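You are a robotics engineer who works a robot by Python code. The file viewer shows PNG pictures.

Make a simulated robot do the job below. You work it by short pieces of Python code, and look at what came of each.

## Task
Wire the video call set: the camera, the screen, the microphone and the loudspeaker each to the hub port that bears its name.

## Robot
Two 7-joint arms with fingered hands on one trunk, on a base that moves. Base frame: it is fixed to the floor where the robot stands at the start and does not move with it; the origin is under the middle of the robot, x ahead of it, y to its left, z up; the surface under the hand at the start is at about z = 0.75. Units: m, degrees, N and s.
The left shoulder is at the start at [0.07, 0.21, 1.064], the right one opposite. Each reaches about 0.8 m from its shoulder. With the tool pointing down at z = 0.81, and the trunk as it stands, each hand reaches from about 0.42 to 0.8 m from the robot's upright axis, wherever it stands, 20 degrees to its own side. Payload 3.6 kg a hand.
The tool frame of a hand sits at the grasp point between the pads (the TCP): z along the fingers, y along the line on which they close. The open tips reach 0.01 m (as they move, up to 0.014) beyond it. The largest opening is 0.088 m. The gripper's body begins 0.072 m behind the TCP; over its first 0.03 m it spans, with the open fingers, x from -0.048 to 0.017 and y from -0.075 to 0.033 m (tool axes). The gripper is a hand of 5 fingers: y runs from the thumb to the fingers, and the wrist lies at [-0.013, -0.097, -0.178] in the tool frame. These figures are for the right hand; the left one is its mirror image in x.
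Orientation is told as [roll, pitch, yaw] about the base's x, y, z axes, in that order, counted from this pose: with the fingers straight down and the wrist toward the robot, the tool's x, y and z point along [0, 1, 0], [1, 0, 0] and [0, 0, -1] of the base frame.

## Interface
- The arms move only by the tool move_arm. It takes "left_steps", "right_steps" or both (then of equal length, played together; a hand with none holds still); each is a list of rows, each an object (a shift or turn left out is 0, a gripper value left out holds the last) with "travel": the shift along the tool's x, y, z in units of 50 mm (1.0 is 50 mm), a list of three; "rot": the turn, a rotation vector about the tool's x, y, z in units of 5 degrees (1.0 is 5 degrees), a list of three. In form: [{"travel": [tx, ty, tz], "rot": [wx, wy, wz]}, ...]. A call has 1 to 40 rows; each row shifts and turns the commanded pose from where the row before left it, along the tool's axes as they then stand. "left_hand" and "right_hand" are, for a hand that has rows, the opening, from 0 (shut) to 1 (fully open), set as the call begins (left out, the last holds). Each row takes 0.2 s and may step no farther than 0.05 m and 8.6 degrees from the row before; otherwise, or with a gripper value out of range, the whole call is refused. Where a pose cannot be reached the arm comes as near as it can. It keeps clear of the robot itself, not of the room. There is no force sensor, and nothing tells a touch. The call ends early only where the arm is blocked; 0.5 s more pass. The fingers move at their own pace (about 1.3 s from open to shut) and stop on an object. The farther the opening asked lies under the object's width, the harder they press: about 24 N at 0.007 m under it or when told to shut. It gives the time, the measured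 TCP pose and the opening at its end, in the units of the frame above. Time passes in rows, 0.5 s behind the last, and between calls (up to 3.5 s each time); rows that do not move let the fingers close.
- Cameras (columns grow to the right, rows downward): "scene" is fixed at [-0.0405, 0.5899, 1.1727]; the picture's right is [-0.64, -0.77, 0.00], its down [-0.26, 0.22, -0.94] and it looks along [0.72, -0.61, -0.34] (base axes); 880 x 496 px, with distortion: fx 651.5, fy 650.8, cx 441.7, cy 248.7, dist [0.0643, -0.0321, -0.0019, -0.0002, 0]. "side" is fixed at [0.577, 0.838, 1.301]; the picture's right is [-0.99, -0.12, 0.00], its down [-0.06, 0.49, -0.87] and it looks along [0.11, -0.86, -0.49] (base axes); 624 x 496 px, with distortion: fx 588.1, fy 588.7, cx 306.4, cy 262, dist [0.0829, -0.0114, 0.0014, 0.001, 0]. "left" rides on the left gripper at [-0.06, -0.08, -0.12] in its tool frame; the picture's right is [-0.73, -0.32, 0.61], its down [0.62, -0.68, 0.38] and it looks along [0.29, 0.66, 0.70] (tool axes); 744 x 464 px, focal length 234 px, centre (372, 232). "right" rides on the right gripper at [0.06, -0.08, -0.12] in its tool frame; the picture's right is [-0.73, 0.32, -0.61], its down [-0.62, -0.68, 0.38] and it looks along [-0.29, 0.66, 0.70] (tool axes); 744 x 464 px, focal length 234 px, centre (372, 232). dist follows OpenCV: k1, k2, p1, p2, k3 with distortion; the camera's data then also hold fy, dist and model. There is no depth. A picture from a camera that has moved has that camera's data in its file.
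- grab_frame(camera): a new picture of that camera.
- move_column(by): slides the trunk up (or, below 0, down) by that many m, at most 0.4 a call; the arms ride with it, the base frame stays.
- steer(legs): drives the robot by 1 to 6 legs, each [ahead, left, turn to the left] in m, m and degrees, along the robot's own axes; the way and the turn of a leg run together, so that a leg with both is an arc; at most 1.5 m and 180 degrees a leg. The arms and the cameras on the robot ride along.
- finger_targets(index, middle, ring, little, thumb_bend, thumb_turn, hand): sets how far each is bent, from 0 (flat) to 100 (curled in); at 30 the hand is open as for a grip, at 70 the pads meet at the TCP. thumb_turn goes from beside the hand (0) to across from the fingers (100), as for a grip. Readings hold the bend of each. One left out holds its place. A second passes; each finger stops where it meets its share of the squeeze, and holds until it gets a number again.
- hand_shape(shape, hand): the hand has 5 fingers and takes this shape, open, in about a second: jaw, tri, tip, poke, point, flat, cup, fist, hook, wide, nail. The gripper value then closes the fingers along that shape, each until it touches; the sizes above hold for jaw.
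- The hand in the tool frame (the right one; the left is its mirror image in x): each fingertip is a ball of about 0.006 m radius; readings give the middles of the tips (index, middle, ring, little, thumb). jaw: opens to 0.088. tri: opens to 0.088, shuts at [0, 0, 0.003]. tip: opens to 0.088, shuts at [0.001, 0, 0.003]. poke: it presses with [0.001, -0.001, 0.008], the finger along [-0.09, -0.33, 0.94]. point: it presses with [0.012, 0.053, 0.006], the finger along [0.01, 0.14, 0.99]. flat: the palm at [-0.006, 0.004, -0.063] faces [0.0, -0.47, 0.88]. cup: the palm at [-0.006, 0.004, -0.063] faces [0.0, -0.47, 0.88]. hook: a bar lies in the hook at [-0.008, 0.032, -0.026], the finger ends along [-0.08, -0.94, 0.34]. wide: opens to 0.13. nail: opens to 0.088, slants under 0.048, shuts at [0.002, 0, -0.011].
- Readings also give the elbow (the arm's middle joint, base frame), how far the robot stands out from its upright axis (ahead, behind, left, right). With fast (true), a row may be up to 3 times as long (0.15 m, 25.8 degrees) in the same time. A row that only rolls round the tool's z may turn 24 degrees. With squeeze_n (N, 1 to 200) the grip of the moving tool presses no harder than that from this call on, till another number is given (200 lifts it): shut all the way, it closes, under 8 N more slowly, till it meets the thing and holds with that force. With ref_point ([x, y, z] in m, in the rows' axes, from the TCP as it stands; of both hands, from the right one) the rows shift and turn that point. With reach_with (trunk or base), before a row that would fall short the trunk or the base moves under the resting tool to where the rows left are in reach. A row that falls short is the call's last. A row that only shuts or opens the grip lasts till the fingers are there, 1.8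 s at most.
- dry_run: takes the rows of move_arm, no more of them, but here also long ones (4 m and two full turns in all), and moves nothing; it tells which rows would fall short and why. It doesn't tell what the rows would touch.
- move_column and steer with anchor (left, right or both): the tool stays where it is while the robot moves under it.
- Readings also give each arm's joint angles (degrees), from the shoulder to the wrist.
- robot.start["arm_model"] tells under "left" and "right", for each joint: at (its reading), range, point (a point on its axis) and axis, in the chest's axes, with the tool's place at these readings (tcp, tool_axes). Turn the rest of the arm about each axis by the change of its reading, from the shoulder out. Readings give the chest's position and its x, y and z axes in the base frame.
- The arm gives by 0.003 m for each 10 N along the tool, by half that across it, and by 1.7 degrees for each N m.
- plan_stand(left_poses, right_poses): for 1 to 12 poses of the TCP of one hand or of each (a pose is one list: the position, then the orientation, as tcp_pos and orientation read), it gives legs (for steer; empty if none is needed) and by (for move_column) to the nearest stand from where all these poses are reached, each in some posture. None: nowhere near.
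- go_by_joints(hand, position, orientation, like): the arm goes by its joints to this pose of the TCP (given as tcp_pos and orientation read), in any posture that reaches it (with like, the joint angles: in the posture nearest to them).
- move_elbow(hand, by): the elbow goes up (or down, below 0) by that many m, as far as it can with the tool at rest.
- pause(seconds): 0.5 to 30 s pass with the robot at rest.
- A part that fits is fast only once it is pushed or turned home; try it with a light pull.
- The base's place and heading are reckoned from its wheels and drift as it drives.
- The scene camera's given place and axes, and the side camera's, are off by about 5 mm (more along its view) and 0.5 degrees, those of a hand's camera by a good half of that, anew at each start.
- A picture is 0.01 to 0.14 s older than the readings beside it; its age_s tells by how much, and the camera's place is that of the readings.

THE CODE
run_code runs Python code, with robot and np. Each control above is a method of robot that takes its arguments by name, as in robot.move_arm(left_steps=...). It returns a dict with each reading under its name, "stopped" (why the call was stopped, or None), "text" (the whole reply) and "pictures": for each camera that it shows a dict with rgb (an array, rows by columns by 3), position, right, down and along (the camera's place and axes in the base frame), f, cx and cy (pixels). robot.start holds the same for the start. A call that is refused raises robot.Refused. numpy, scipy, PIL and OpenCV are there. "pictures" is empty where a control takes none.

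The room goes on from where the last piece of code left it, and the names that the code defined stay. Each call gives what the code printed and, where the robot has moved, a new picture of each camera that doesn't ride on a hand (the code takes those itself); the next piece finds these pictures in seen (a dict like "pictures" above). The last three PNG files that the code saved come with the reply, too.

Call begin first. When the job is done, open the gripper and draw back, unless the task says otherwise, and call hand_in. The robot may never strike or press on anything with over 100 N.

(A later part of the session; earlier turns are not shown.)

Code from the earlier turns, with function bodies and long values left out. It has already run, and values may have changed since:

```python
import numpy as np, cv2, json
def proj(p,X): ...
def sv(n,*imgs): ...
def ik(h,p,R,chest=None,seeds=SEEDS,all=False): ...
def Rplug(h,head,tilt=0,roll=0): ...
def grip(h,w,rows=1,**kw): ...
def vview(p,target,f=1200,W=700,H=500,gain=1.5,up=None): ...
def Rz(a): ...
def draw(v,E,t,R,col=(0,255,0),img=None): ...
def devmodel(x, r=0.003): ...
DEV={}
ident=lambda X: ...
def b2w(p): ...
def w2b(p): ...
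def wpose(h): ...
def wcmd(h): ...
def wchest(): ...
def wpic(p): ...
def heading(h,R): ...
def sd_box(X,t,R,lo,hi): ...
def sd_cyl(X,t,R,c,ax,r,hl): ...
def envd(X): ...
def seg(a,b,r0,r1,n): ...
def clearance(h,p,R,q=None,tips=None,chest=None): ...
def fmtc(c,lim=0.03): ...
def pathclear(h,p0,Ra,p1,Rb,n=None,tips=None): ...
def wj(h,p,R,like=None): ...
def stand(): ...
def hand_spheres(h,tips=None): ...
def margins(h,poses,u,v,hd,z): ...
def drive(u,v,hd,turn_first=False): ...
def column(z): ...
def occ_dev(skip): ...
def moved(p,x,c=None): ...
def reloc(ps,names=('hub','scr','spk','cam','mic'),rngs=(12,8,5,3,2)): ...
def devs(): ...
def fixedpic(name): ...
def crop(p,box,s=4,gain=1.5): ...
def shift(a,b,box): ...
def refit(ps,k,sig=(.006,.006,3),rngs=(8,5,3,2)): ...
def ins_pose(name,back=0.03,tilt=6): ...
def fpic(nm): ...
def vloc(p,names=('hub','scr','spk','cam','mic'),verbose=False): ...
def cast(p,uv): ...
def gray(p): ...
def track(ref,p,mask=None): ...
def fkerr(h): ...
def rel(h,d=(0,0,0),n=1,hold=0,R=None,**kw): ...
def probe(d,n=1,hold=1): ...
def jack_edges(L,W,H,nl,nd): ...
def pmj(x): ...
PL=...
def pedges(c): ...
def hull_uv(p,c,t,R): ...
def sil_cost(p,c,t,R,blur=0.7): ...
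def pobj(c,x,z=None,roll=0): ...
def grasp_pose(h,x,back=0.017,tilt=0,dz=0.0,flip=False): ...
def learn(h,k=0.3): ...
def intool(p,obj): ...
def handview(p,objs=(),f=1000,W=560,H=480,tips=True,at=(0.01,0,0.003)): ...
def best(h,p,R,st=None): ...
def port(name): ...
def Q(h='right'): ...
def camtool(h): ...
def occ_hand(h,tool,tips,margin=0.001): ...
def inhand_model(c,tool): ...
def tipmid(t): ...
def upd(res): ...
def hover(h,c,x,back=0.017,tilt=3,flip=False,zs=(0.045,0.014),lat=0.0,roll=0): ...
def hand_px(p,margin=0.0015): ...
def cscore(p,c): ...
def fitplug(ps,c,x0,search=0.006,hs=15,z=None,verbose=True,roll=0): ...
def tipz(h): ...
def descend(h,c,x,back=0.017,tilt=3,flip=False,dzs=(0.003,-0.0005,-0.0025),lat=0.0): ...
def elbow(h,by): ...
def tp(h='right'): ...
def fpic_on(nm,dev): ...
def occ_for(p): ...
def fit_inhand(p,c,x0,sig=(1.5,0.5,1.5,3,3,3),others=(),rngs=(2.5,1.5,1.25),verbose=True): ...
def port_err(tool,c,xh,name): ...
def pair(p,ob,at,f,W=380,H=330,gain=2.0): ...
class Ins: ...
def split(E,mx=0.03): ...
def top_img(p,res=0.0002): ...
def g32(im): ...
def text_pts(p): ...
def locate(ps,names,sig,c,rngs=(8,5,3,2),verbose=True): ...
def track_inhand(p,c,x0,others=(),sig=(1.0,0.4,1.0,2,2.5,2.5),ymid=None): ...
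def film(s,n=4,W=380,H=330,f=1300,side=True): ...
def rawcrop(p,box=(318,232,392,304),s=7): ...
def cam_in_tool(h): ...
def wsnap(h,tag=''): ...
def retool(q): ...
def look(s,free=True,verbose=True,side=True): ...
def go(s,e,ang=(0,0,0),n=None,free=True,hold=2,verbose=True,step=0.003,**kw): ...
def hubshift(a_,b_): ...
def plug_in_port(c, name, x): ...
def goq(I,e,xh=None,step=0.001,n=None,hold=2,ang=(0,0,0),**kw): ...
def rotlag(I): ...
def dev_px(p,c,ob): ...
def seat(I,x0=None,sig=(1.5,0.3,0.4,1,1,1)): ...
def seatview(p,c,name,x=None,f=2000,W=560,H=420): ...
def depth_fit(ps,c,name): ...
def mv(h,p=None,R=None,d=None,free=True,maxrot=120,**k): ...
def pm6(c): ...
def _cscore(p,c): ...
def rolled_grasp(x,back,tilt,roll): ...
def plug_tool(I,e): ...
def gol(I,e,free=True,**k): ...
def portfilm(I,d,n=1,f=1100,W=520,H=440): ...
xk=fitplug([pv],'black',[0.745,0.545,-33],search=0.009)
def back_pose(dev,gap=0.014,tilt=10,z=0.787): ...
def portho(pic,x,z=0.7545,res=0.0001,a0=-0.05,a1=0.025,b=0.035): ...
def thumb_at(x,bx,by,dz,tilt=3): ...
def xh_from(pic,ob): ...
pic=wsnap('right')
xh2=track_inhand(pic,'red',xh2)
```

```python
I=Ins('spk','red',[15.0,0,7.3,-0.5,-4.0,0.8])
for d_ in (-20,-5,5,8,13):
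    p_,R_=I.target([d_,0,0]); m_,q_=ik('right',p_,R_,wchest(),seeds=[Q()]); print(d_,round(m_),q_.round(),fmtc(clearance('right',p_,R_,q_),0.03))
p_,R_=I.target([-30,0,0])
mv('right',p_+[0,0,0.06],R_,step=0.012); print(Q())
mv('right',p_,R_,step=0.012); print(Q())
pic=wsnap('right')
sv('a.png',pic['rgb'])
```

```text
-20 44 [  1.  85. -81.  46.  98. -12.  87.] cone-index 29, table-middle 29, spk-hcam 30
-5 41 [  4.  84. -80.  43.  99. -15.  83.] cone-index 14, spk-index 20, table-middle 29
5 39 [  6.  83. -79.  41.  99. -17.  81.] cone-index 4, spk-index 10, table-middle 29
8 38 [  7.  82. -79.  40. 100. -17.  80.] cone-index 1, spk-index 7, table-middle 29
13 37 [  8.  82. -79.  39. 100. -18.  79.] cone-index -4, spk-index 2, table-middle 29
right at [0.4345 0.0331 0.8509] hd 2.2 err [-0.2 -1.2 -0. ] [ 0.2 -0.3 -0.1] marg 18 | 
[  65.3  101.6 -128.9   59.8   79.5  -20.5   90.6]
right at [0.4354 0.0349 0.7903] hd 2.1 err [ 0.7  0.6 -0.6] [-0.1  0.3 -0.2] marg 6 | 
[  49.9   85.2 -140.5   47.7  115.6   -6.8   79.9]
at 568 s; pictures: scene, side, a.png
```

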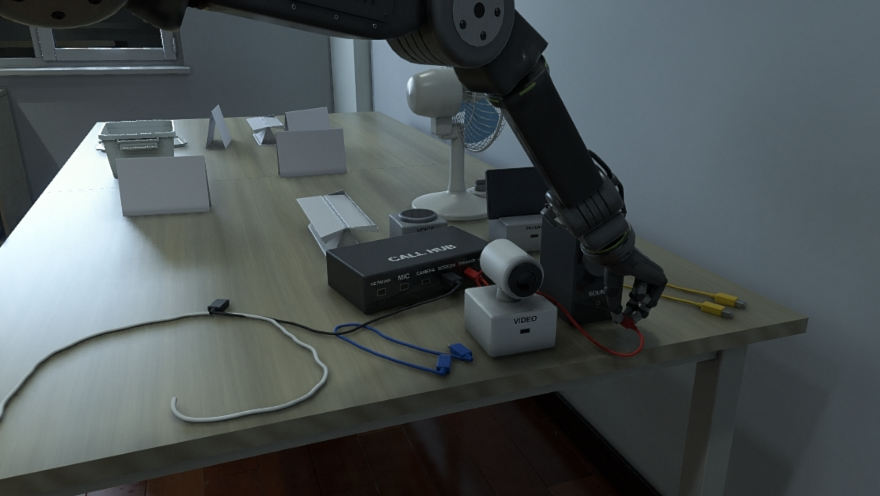

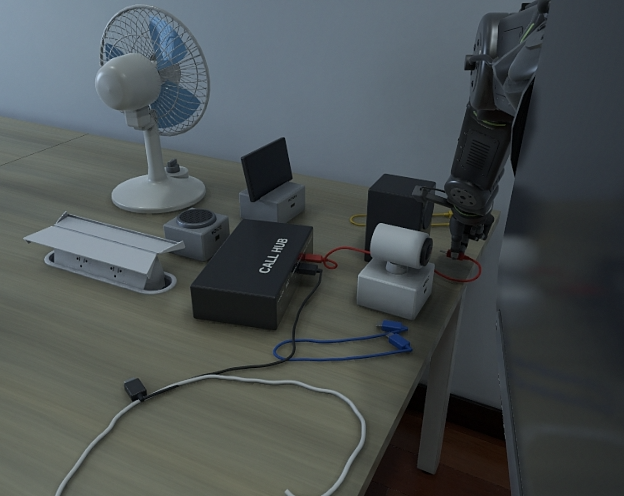

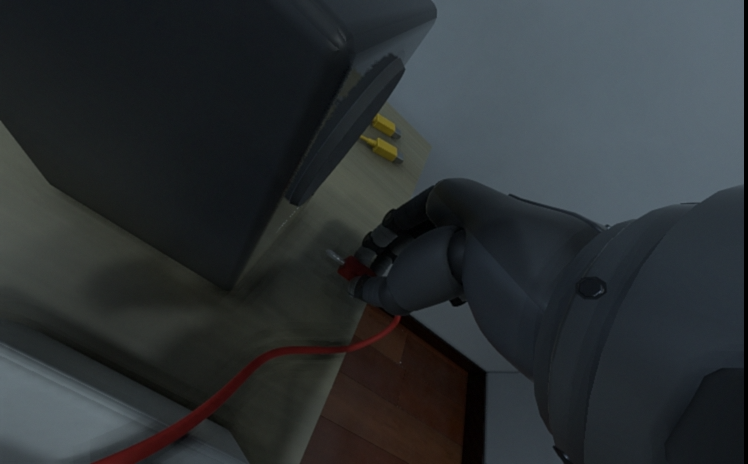

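```python
q=I.look()
print(I.B)
def port_obj(name,w,h):
    pt,hd=port(name); c=[np.array([0,a,b]) for a,b in ((-w/2,-h/2),(w/2,-h/2),(w/2,h/2),(-w/2,h/2))]
    return pt,Rz(hd),c
def draw_port(v,name,w,h,col=(255,0,255)):
    pt,R,c=port_obj(name,w,h); uv=proj(v,np.array([pt+R@x for x in c])); cv2.polylines(v['rgb'],[np.round(uv*8).astype(np.int32)],True,col,1,cv2.LINE_AA,3)
v=vview(q,[0.50,0.06,0.81],420,800,700,2.2); draw(v,*devmodel(DEV['spk'])); draw(v,*I.ob()); draw_port(v,'spk',0.006,0.006)
sc=fpic_on('scene','spk'); v2=vview(sc,port('spk')[0],5000,500,700,2.0); draw(v2,*devmodel(DEV['spk'])); draw(v2,*I.ob()); draw_port(v2,'spk',0.008,0.008)
sv('a.png',v['rgb'],v2['rgb'])
```

```text
tip [-28.8  -0.6   0.6] ang [-0.7 -0.5 -0.1] lag [0. 0. 0.] inhand [15.1 -0.5  6.4 -1.  -3.2  0.8] shift [ 0.1 -0.9  0.8] tips [[6.7, 10.3, 3.3], [-6.8, 10.4, 2.8], [0.6, -9.6, 3.0]]
[array([ 0.001 , -0.0011, -0.0001, -0.0017,  0.0037, -0.0017])]
at 568 s; pictures: a.png
```

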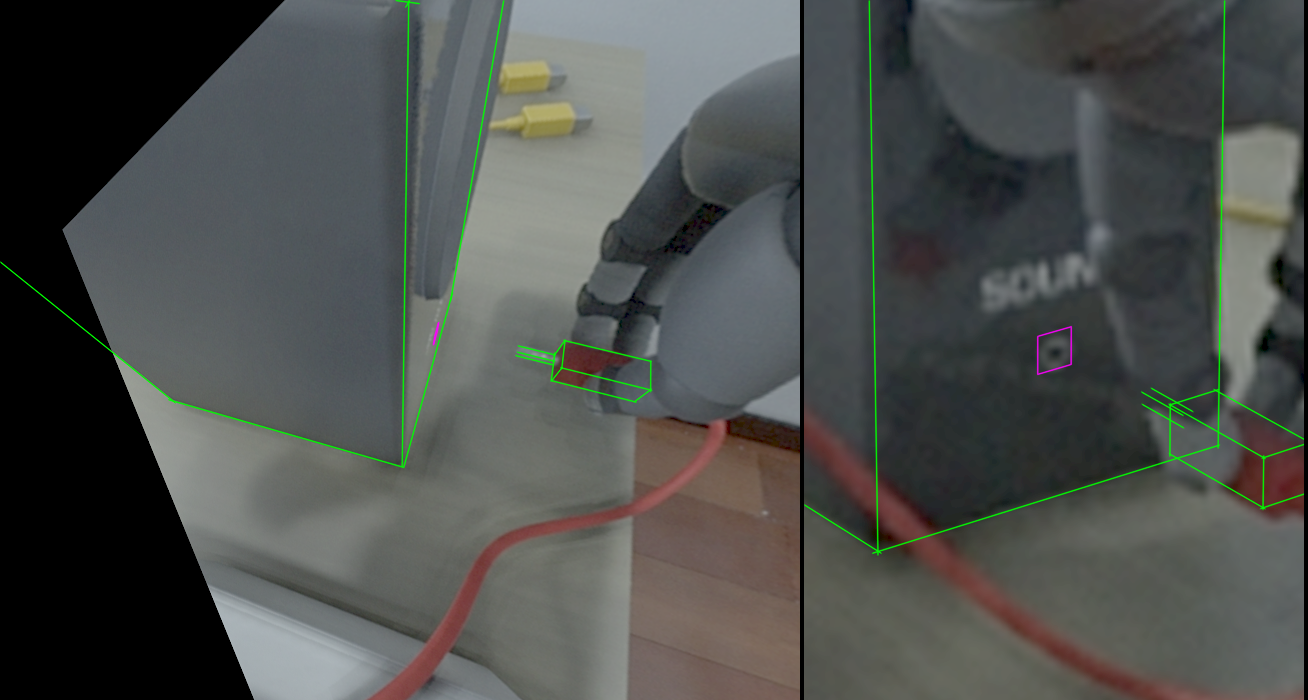

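```python
I.yoff=-0.7
def film2(s,n=3,W=400,H=340,f=1300,cam='scene'):
    ims=[]
    for q,xh,sd_ in s.hist[-n:]:
        ob=inhand_model(s.c,q['tool'])(xh); v=vview(q,q['tool'][0]+q['tool'][1]@[0.016,0,0.005],f,W,H,2.4); raw=v['rgb'].copy(); draw(v,*ob); draw_port(v,s.name,PL[s.c]['nw']+0.001,PL[s.c]['nh']+0.001); col=[cv2.addWeighted(raw,0.5,v['rgb'],0.5,0)]
        if sd_ is not None:
            v=vview(sd_,ob[1]-ob[2]@[0.004,0,0],5500,W,260,2.2);raw=v['rgb'].copy();draw(v,*ob);col.append(cv2.addWeighted(raw,0.5,v['rgb'],0.5,0))
        ims.append(np.vstack(col))
    return ims
I.go([-15,0,0]); I.go([-8,0,0]); I.go([-4,0,0])
sv('a.png',*film2(I,3))
v=vview(I.p,[0.50,0.06,0.81],420,800,700,2.2); draw(v,*devmodel(DEV['spk'])); sv('b.png',v['rgb'])
```

```text
tip [-15.4   0.   -0.6] ang [ 0.1 -0.4  0. ] lag [-0.1  0.1 -0.2] inhand [14.8 -0.4  6.9 -0.9 -3.3  0.7] shift [-0.3  0.5 -0. ] tips [[6.7, 10.3, 3.3], [-6.9, 9.8, 2.8], [0.6, -9.6, 3.0]]
tip [-8.8  0.7 -1. ] ang [ 0.3 -0.1 -0. ] lag [-0.5  0.5 -0.6] inhand [14.9 -0.4  6.9 -0.8 -3.5  0.7] shift [-0.1  0.3 -0.3] tips [[6.7, 10.3, 3.3], [-6.9, 9.8, 2.8], [0.6, -9.6, 3.0]]
tip [-5.5  0.8  0.2] ang [ 0.2 -0.2 -0.1] lag [-1.1  0.6  0.2] inhand [14.8 -0.4  6.9 -0.8 -3.4  0.7] shift [-0.1  0.1 -0.1] tips [[6.7, 10.3, 3.3], [-6.9, 9.8, 2.8], [0.6, -9.6, 3.0]]
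at 572 s; pictures: scene, side, a.png, b.png
```

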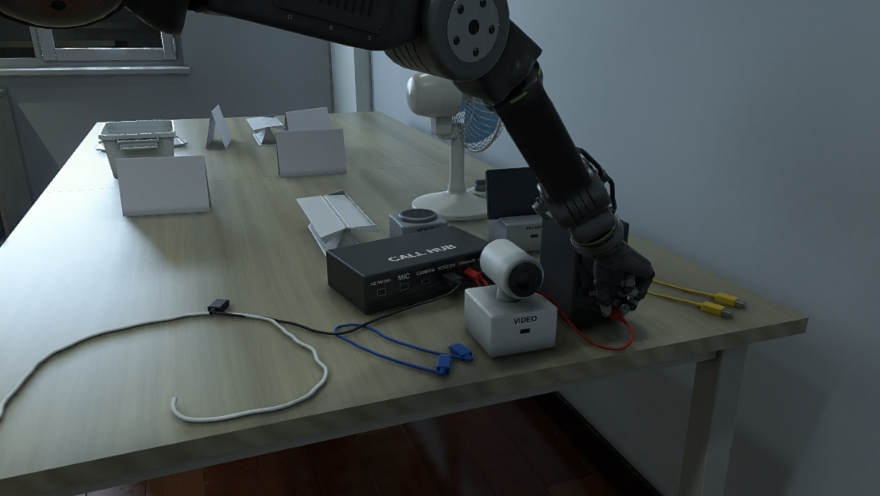

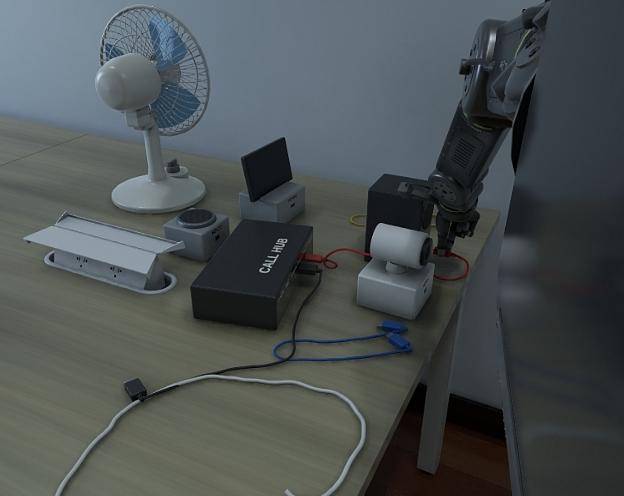

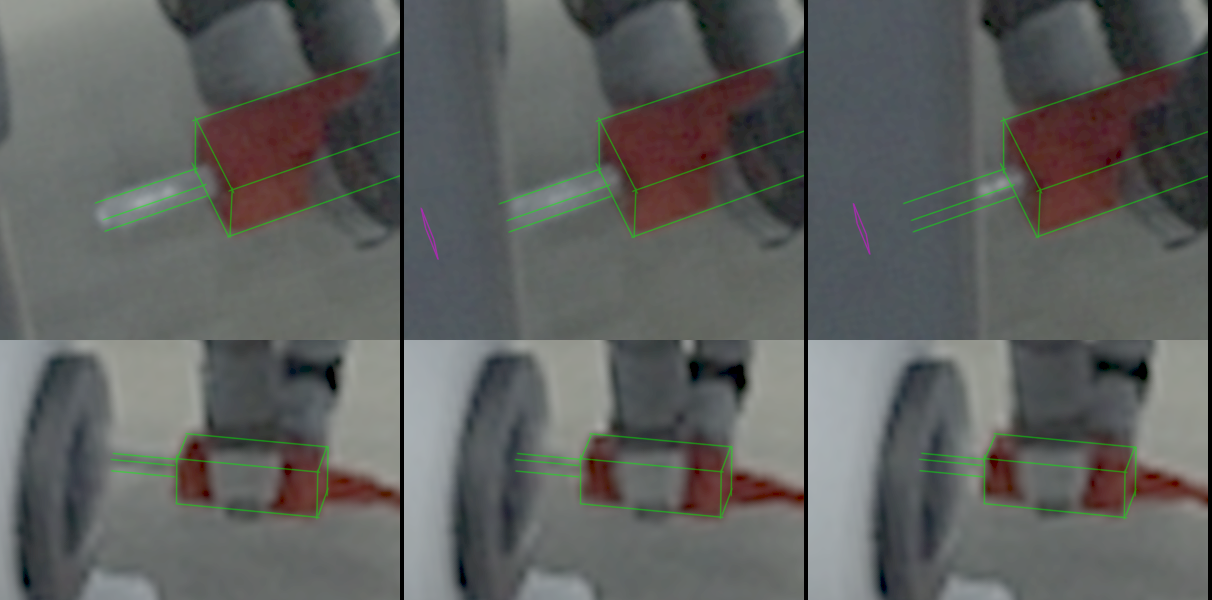

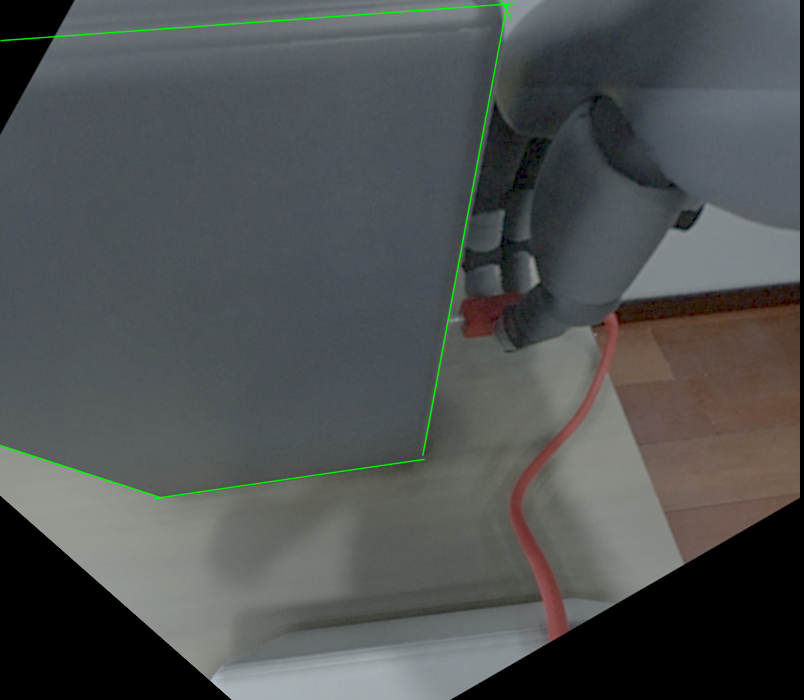

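```python
s0=fpic('side'); SB=(362,190,395,225)
I.go([-2.5,0,0],n=1)
for k in range(3):
    I.go([-1.2+0.1*k,0,0],n=1)
    if abs(I.e[1])<0.6 and abs(I.e[2])<0.6: break
gol(I,[3.5,0,0],free=False,step=0.0007); print(shift(s0,fpic('side'),SB)[0])
sv('a.png',*film2(I,3))
```

```text
tip [-4.2 -0.5  0.3] ang [ 0.3  1.5 -0.1] lag [-0.3 -0.4  0.7] inhand [13.6 -0.4  7.  -0.8 -5.2  0.7] shift [-1.3  0.2 -1.8] tips [[6.7, 10.3, 3.3], [-6.9, 9.8, 2.8], [0.6, -9.6, 3.0]]
tip [-4.  -0.  -0.1] ang [0.3 1.8 0. ] lag [-0.8 -0.   0.5] inhand [12.4 -0.5  7.  -0.7 -5.9  0.7] shift [-1.8  0.  -1.6] tips [[6.7, 10.3, 3.3], [-6.9, 9.8, 2.8], [0.6, -9.6, 3.0]]
tip [ 2.75 -0.38 -0.01] ang [-0.2  0.3 -0.1] lag [-0.7 -0.3  0.1] vis-read [ 0.  -0.2  0.1] tips [[6.7, 10.3, 3.3], [-6.9, 9.8, 2.8], [0.6, -9.6, 3.0]]
[-0.   -0.01]
at 576 s; pictures: scene, side, a.png
```

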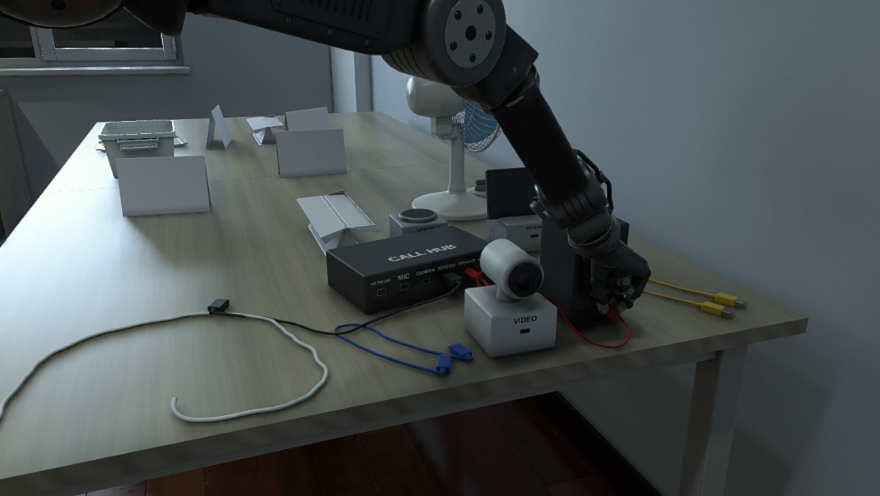

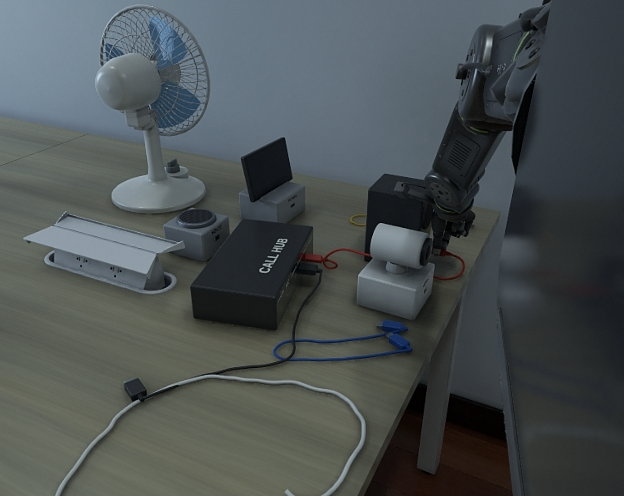

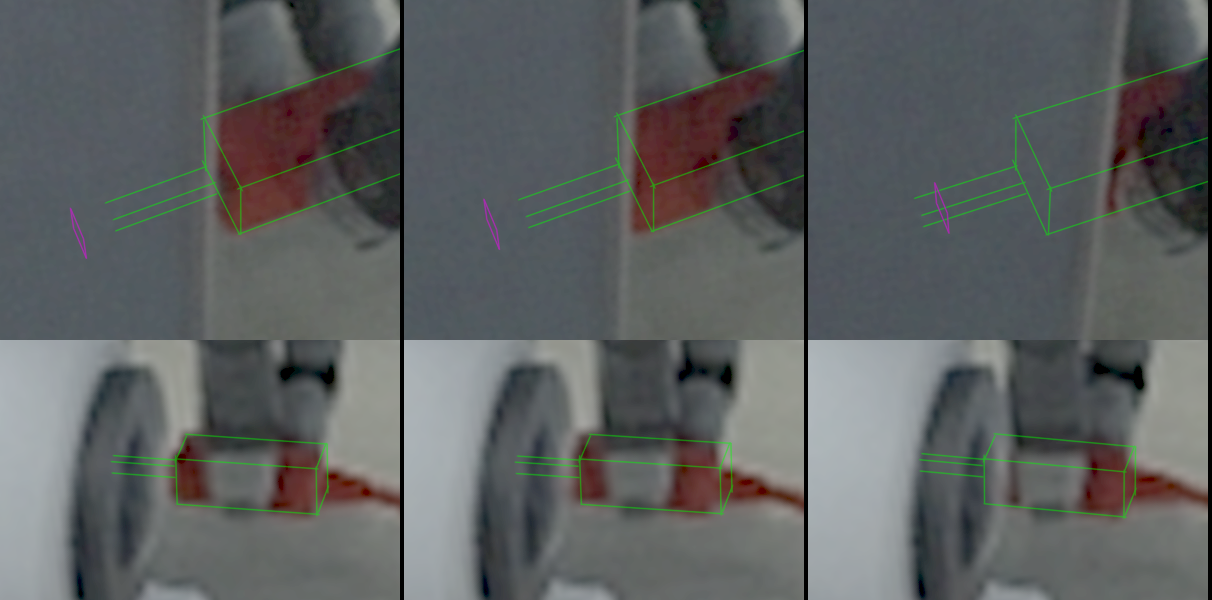

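```python
I.xh=np.array([14.8,-0.4,6.9,-0.8,-4.4,0.7])
gol(I,[6,0,0],free=False,n=2); print(shift(s0,fpic('side'),SB)[0])
gol(I,[8,0,0],free=False,n=2); print(shift(s0,fpic('side'),SB)[0])
I.clear()
sv('a.png',*film2(I,3))
```

```text
tip [ 5.01  0.01 -0.04] ang [ 0.1  0.2 -0. ] lag [-1.   0.   0.1] vis-read [ 1.5 -0.7 -0.3] tips [[6.5, 10.2, 4.3], [-6.9, 9.8, 2.8], [0.6, -9.6, 3.0]]
[-0.02  0.02]
tip [ 7.46  0.77 -0.14] ang [ 0.1  0.2 -0.1] lag [-0.5  0.8 -0.1] vis-read [ 0.9 -0.9 -0.7] tips [[6.5, 10.2, 4.3], [-6.9, 9.8, 2.8], [0.6, -9.6, 3.0]]
[-0.01 -0.  ]
cone-index 2, spk-index 8
at 578 s; pictures: scene, side, a.png
```

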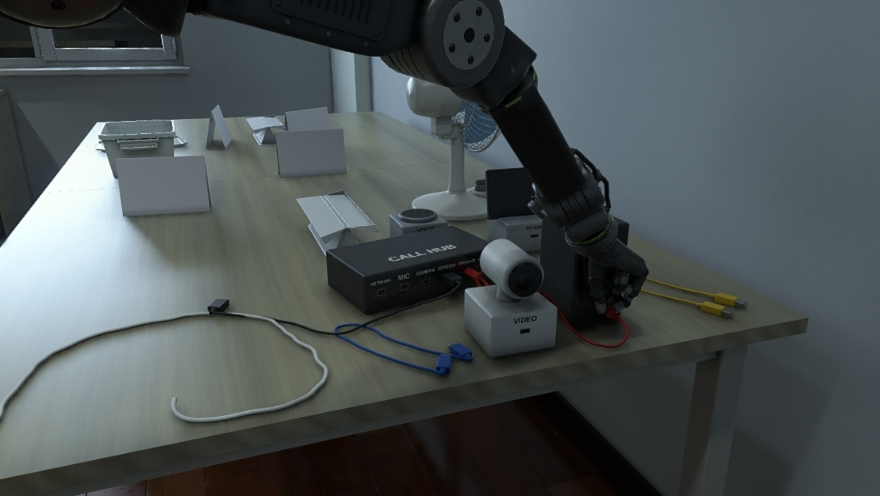

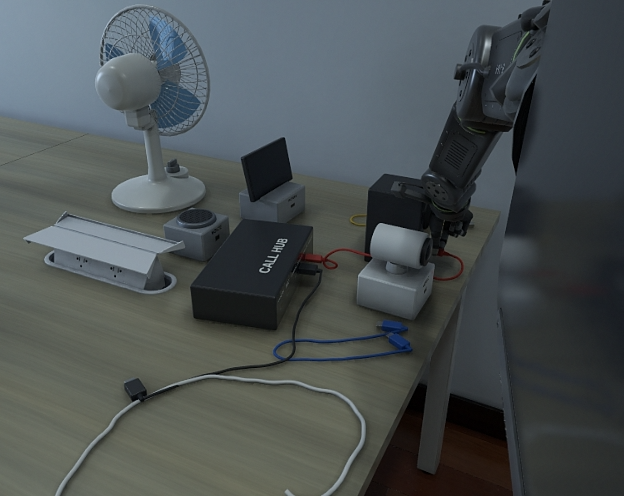

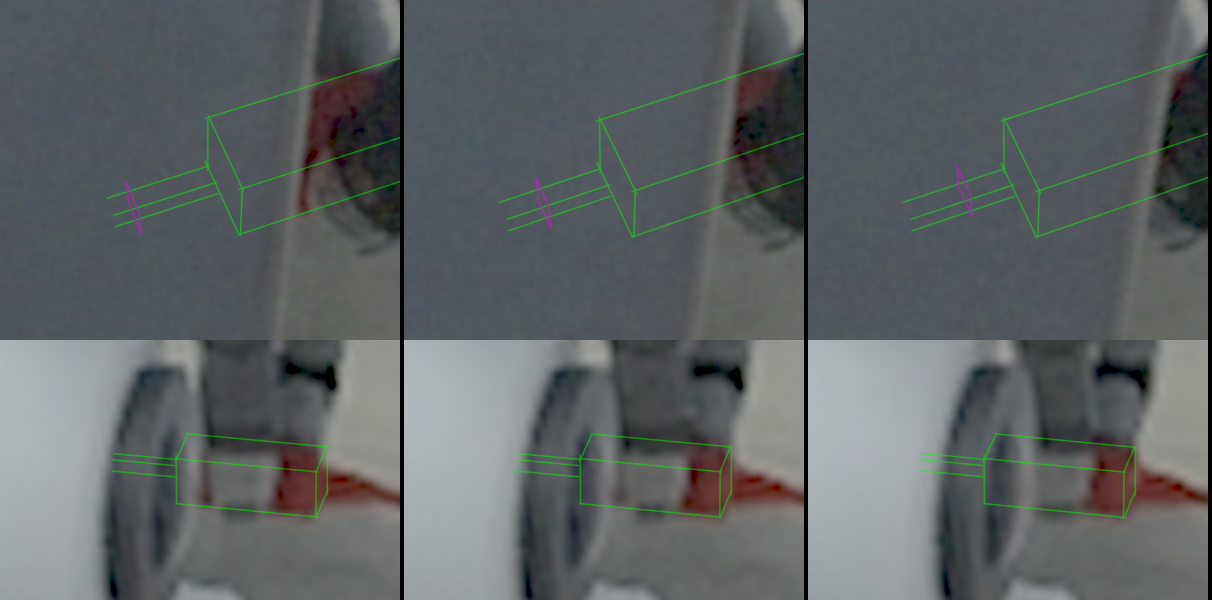

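```python
grip('right',0.021)
gol(I,[7,0,0],xh=[17.5,-0.3,3.8,0,-12,0],step=0.002)
I.B=I.B[-2:]
gol(I,[7.1,0,0],n=1)
I.clear()
p_,R_=I.target([17,0,0]); print(fmtc(clearance('right',p_,R_,Q()),0.02))
sv('a.png',*film2(I,2))
```

```text
right width 0.0225 bend [60.0, 61.0, 96.0, 96.0, 59.0, 100.0] 
   tips mm [[6.6, 17.5, 2.9], [-6.4, 15.7, 3.4], [-21.0, -5.8, -47.0], [-30.0, -6.7, -51.8], [0.1, -16.4, 1.7]]
tip [ 6.85  1.2  -0.38] ang [-0.1  0.2  0.2] lag [ 0.   0.8 -0.2] vis-read [-0.3 -0.6 -0.1] tips [[6.6, 17.5, 2.9], [-6.4, 15.7, 3.4], [0.1, -16.4, 1.7]]
tip [ 7.67 -0.21 -0.23] ang [-0.2  0.2  0.3] lag [ 0.4 -0.2 -0.1] vis-read [ 0.   0.  -0.1] tips [[6.6, 17.5, 2.9], [-6.4, 15.7, 3.4], [0.1, -16.4, 1.7]]
cone-index 11, spk-index 11
spk-index 2, cone-index 2
at 582 s; pictures: scene, side, a.png
```

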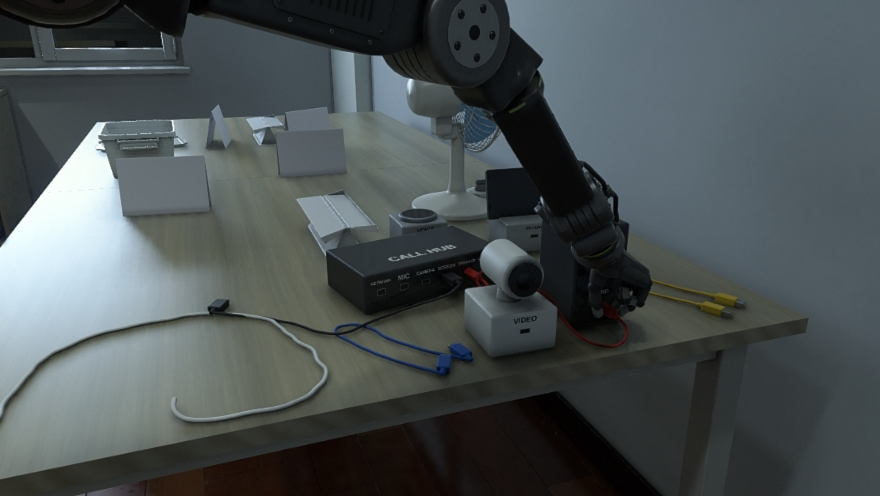

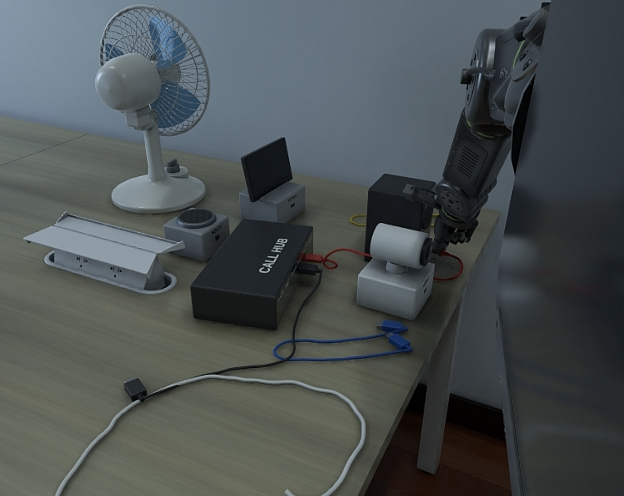

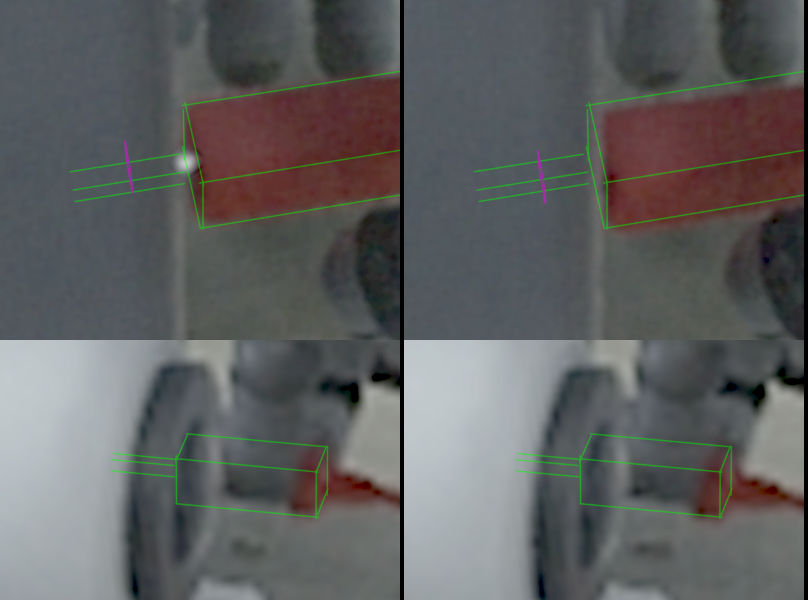

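```python
grip('right',0,squeeze_n=16)
for x_ in (9.5,11.5,13.5,15.5):
    gol(I,[x_,0,0],free=False,n=2); sh=shift(s0,fpic('side'),SB)[0]; print('   spk shift px',sh)
    if I.lag[0]<-6 or abs(sh[0])>0.7: break
sv('a.png',*film2(I,3))
```

```text
right width 0.0078 bend [68.0, 68.0, 97.0, 98.0, 66.0, 100.0] 
   tips mm [[6.5, 9.1, 2.7], [-7.0, 7.8, 2.8], [-20.7, -7.0, -49.0], [-29.5, -6.5, -54.1], [-0.2, -11.1, 1.2]]
tip [ 8.84 -0.25  0.21] ang [ 0. -0.  0.] lag [-0.7 -0.3  0.2] vis-read [ 1.4 -1.  -0.2] tips [[5.7, 8.6, 2.2], [-9.2, 8.7, 2.5], [-1.2, -11.5, 2.1]]
   spk shift px [ 0.   -0.01]
tip [ 9.18 -0.    0.21] ang [ 0.1 -0.   0. ] lag [-2.3 -0.   0.2] vis-read [ 1.4 -1.1 -0.2] tips [[5.7, 8.6, 2.2], [-10.0, 8.4, 1.9], [-1.2, -11.5, 2.1]]
   spk shift px [-0.   -0.01]
tip [10.59 -0.14  0.24] ang [ 0.1  0.1 -0.2] lag [-2.9 -0.1  0.3] vis-read [0.4 0.1 0. ] tips [[5.8, 8.1, 2.2], [-10.0, 8.4, 1.9], [-2.0, -11.4, 1.9]]
   spk shift px [-0.03 -0.02]
tip [11.37 -0.74  0.08] ang [-0.   0.1 -0. ] lag [-4.1 -0.7  0.1] vis-read [ 0.1 -0.9 -0.2] tips [[5.8, 8.1, 2.2], [-10.0, 8.4, 1.9], [-2.8, -10.6, 2.4]]
   spk shift px [-0.03 -0.02]
at 587 s; pictures: scene, side, a.png
```

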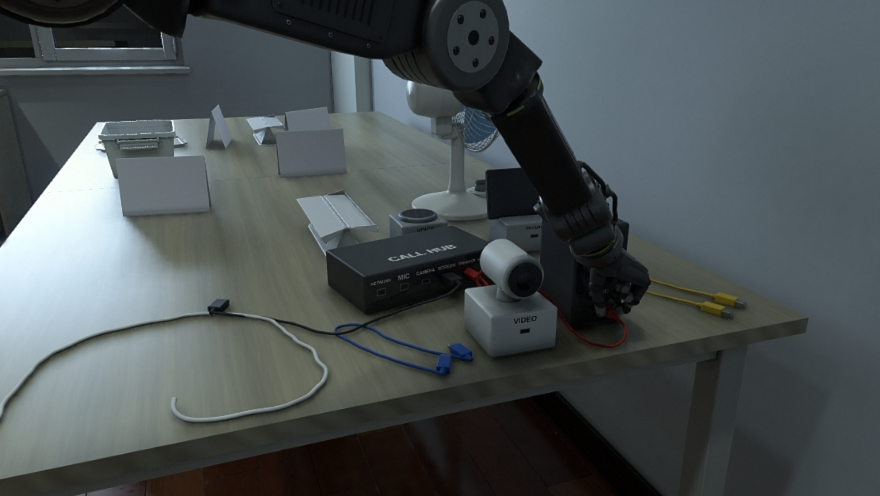

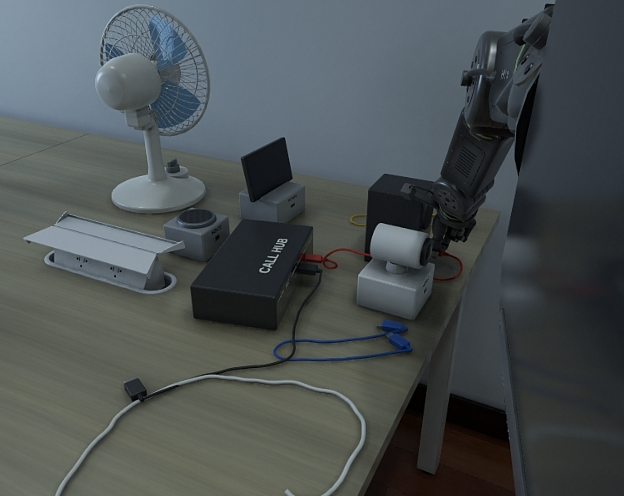

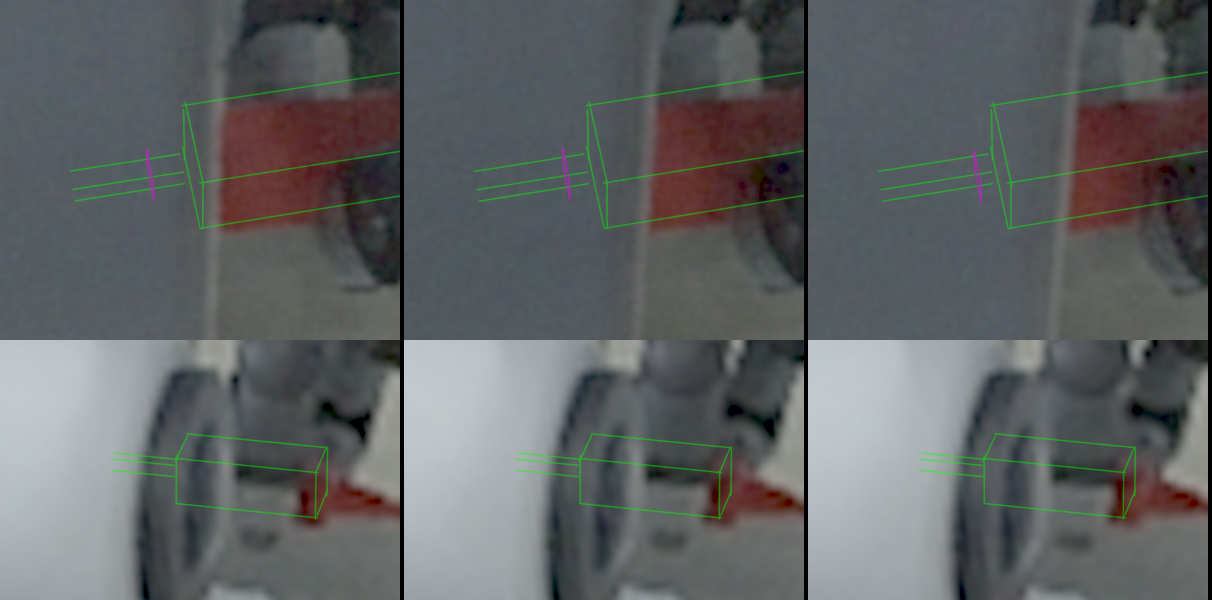

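```python
for x_ in (17,18.5,20):
    gol(I,[x_,-0.3,0.8],free=False,n=2); sh=shift(s0,fpic('side'),SB)[0]; print('   spk shift px',sh)
    if I.lag[0]<-6.5 or abs(sh[0])>0.7: break
sv('a.png',*portfilm(I,13.5,3,W=400,H=340,f=1000))
```

```text
tip [11.82 -0.56  0.38] ang [ 0.1  0.2 -0. ] lag [-5.2 -0.3 -0.3] vis-read [ 0.2 -0.9 -0.1] tips [[5.8, 8.1, 2.2], [-10.0, 8.4, 1.9], [-2.8, -10.6, 2.4]]
   spk shift px [-0.03 -0.01]
tip [13.46 -0.84  0.71] ang [ 0.   0.2 -0. ] lag [-5.  -0.5  0. ] vis-read [ 0.8 -0.5  0.1] tips [[5.8, 8.1, 2.2], [-10.0, 8.4, 1.9], [-2.8, -10.6, 2.4]]
   spk shift px [-0.02 -0.01]
tip [16.94 -0.66  0.63] ang [-0.2  0.1 -0. ] lag [-3.1 -0.3 -0.1] vis-read [ 0.6 -0.6  0.2] tips [[6.6, 7.7, 3.5], [-10.6, 6.1, 3.1], [-2.9, -11.8, 2.4]]
   spk shift px [-0.03 -0.02]
at 590 s; pictures: scene, side, a.png
```

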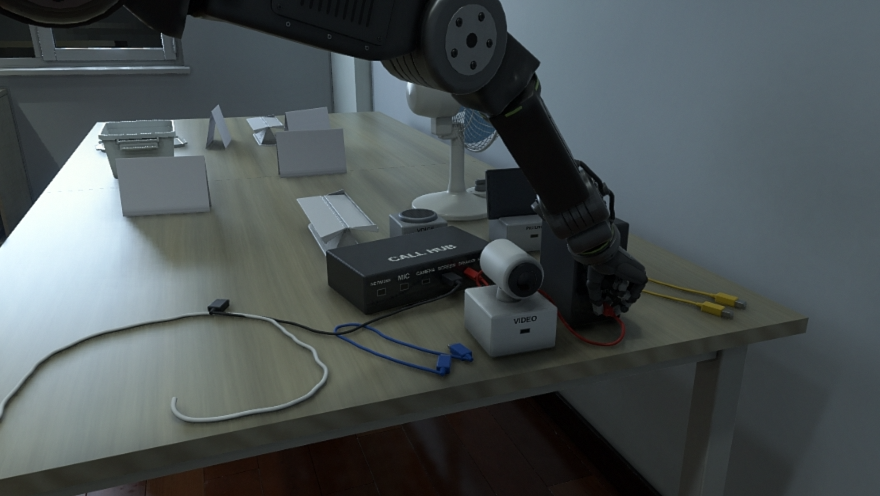

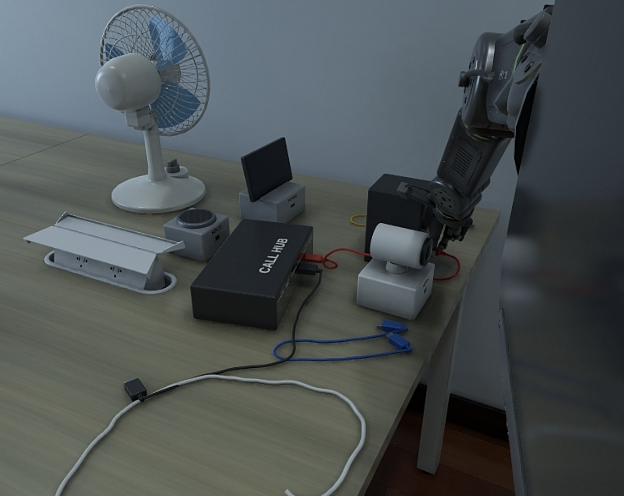

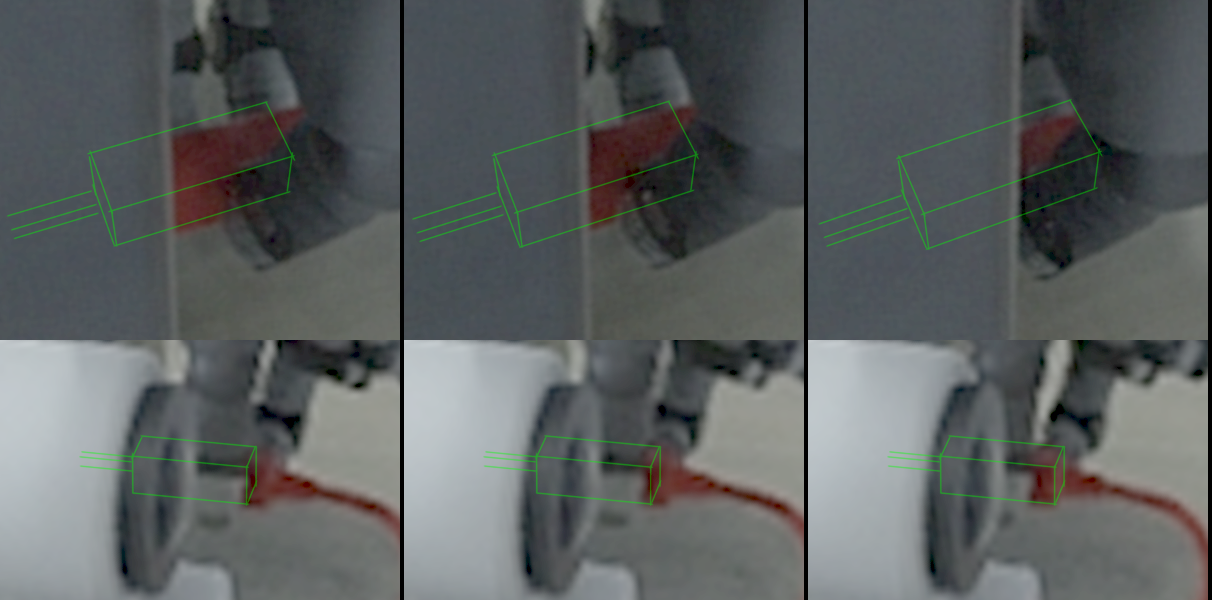

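```python
gol(I,[22,-0.3,0.8],free=False,n=2); print('   spk shift px',shift(s0,fpic('side'),SB)[0])
ims=portfilm(I,13.5,2,W=400,H=340,f=1000)
goq(I,[17,-0.3,0.6],n=2)
grip('right',0.024)
rel('right',Rz(1.5)@[-0.008,0,0.02],n=5)
mv('right',d=[-0.028,0,0.012],step=0.01,ignore=('cone',))
pv=vloc(wsnap('right'),('spk',))
xx=depth_fit([pv],'red','spk')
sv('a.png',*ims); sv('b.png',seatview(pv,'red','spk',f=2000))
```

```text
tip [18.55 -1.3   1.19] ang [ 0.   0.1 -0.1] lag [-3.5 -0.9  0.4] vis-read [ 1.1 -0.5  0.3] tips [[6.3, 8.1, 2.9], [-6.1, 7.6, 3.3], [-2.1, -10.9, 2.0]]
   spk shift px [-0.02 -0.02]
right width 0.0242 bend [60.0, 59.0, 98.0, 98.0, 59.0, 100.0] 
   tips mm [[7.2, 16.8, 3.0], [-6.1, 18.1, 2.4], [-21.0, -6.2, -49.3], [-29.9, -6.9, -53.7], [-0.6, -19.1, 2.0]]
right at [0.4431 0.0363 0.8142] hd 1.5 err [-0.4  1.  -3.4] [0.3 0.2 0. ] marg 24 | 
fit [13.1924  0.4546 -0.1432  1.5659 -0.4463 -0.6421] n 36 med 0.14
at 597 s; pictures: scene, side, a.png, b.png
```

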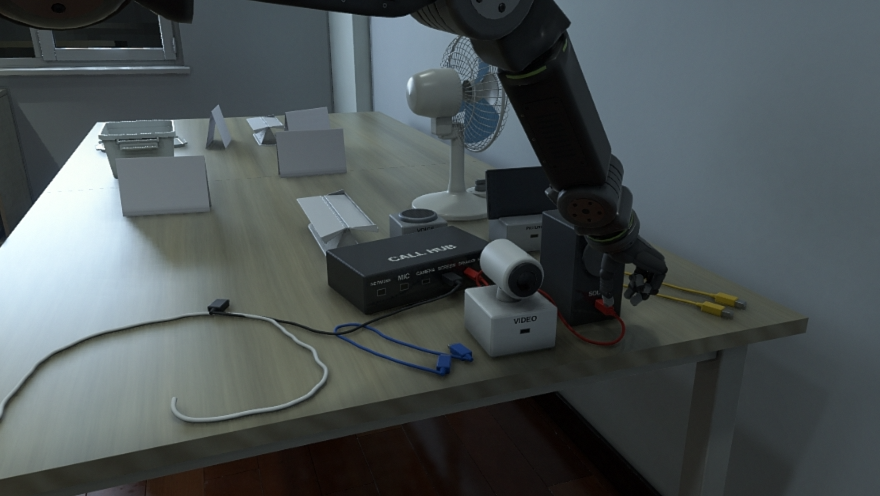

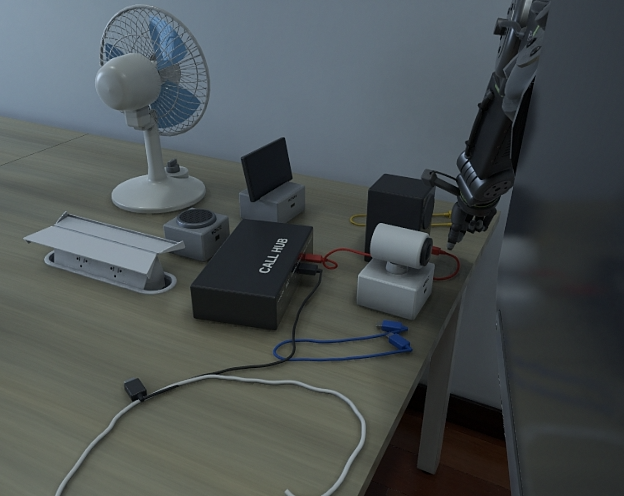

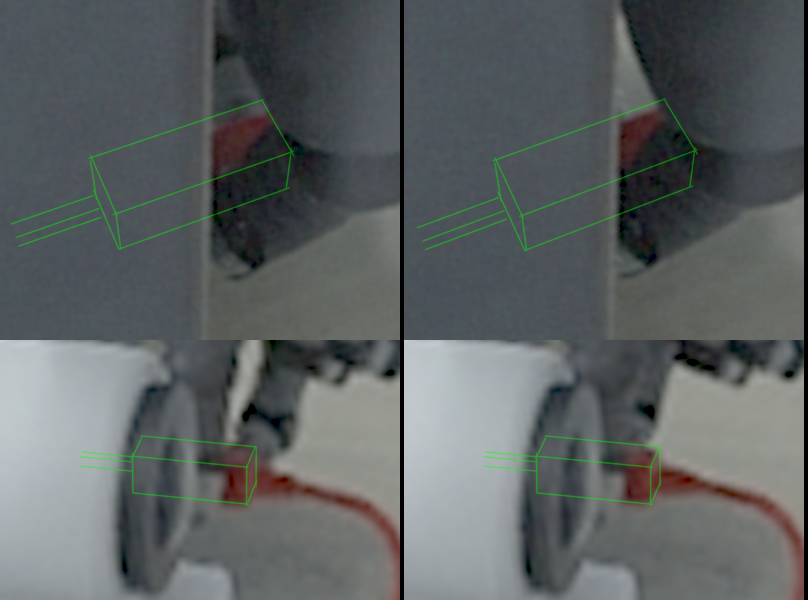

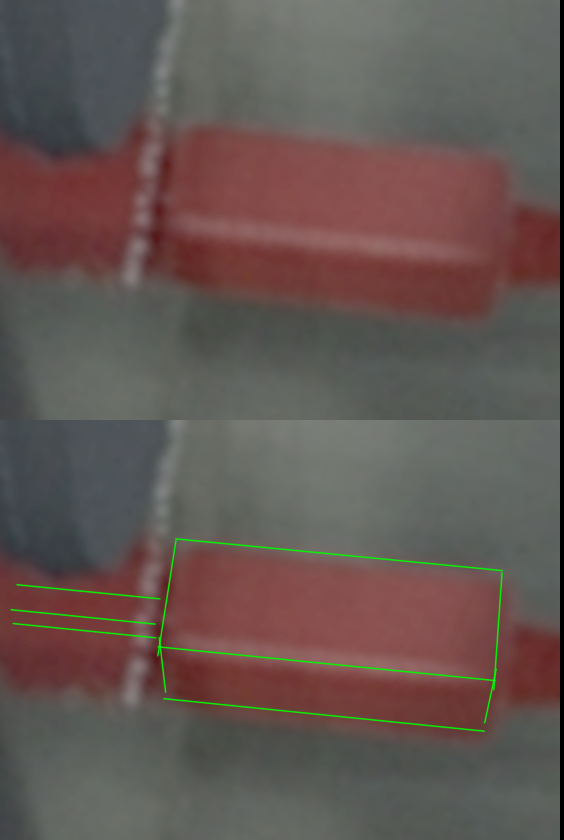

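```python
mv('right',d=[0,0,0.14],step=0.02); print(Q())
for hd in (-37,-10,10,30,60,143,180,220,240,260,280,300):
    print(hd,best('right',np.array([0.73,0.55,0.763]),Rplug('right',hd,3)),end=' | ')
print()
for s in ((0.25,0.95,-20,1.22),(0.3,1.0,-30,1.22),(0.25,1.1,-30,1.22),(0.3,1.15,-45,1.22)):
    print(s,best('right',np.array([0.73,0.55,0.763]),Rplug('right',-37,3),s))
```

```text
right at [0.4432 0.0377 0.9538] hd 1.5 err [-0.2  2.1 -2.8] [0.2 0.1 0. ] marg 31 | 
  WARNING shoulder [ 34.9 115.9 -98.   73.8  88.9 -17.6  88.1]
[ 34.9 115.9 -98.   73.8  88.9 -17.6  88.1]
-37 -1 | -10 6 | 10 10 | 30 14 | 60 26 | 143 47 | 180 8 | 220 -99 | 240 -99 | 260 -99 | 280 -99 | 300 -99 | 
(0.25, 0.95, -20, 1.22) -99
(0.3, 1.0, -30, 1.22) -99
(0.25, 1.1, -30, 1.22) -99
(0.3, 1.15, -45, 1.22) -99
at 599 s; pictures: scene, side
```

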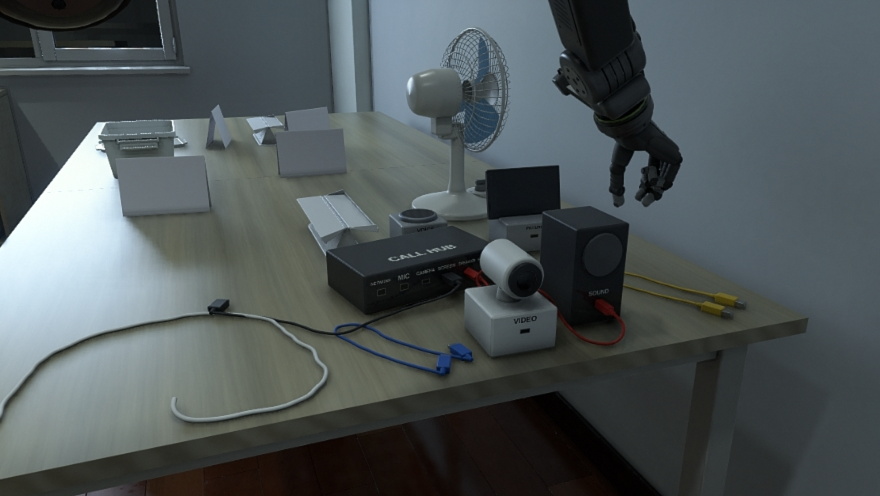

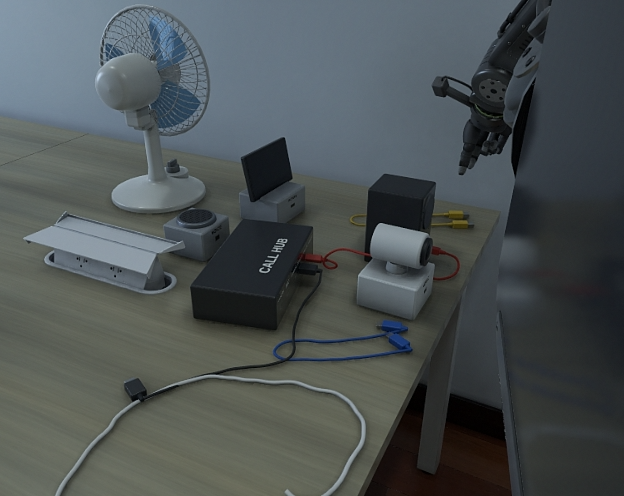

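```python
mv('right',[0.60,0.25,0.95],Rplug('right',50,0),step=0.025); print(Q())
mv('right',[0.70,0.48,0.88],Rplug('right',120,0),step=0.025); print(Q())
grip('right',0.030)
pic=wsnap('right'); xk=fitplug([pic],'black',xk,search=0.009)
xk,pic=hover('right','black',xk,back=0.014,tilt=0,flip=True,zs=(0.045,))
sv('a.png',handview(pic,[pobj('black',xk)],f=700,at=(0.0,0,0.04)),portho(pic,xk,res=0.00015))
for p_ in ((0.66,0.50),(0.62,0.50),(0.60,0.46)):
    print(p_,[(hd,best('right',np.r_[p_,0.763],Rplug('right',hd,0))) for hd in (200,220,240,255)])
```

```text
right at [0.603  0.2497 0.9488] hd 49.8 err [ 3.  -0.3 -1.2] [-0.1  0.2 -0.2] marg 34 | 
  WARNING shoulder [ 28.6 112.6 -68.9 101.5  55.4 -31.4  82.2]
[ 28.6 112.6 -68.9 101.5  55.4 -31.4  82.2]
right at [0.6995 0.4789 0.8842] hd 120.2 err [-0.5 -1.1  4.2] [ 0.2 -0.3  0.2] marg 50 | 
[ 21.7  83.2 -44.8  94.4  88.2 -30.8 -10.4]
right width 0.0295 bend [57.0, 56.0, 95.0, 97.0, 57.0, 100.0] 
   tips mm [[6.5, 20.8, 3.1], [-7.2, 21.0, 2.6], [-21.1, -6.5, -47.0], [-29.6, -7.3, -51.6], [-0.1, -21.0, 1.4]]
black sil [0.7426 0.5393] -35.7 edge [  0.7433   0.5402 -34.7835]
right at [0.7291 0.5478 0.8088] hd 145.1 err [-2.7 -0.4  1.8] [ 0.4  0.2 -0.1] marg 35 | 
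black sil [0.7412 0.5398] -33.4 edge [  0.7414   0.5398 -34.8326]
(0.66, 0.5) [(200, 11), (220, 0), (240, -6), (255, -8)]
(0.62, 0.5) [(200, 17), (220, 8), (240, 3), (255, 0)]
(0.6, 0.46) [(200, 15), (220, 7), (240, 3), (255, 1)]
at 608 s; pictures: scene, side, a.png
```

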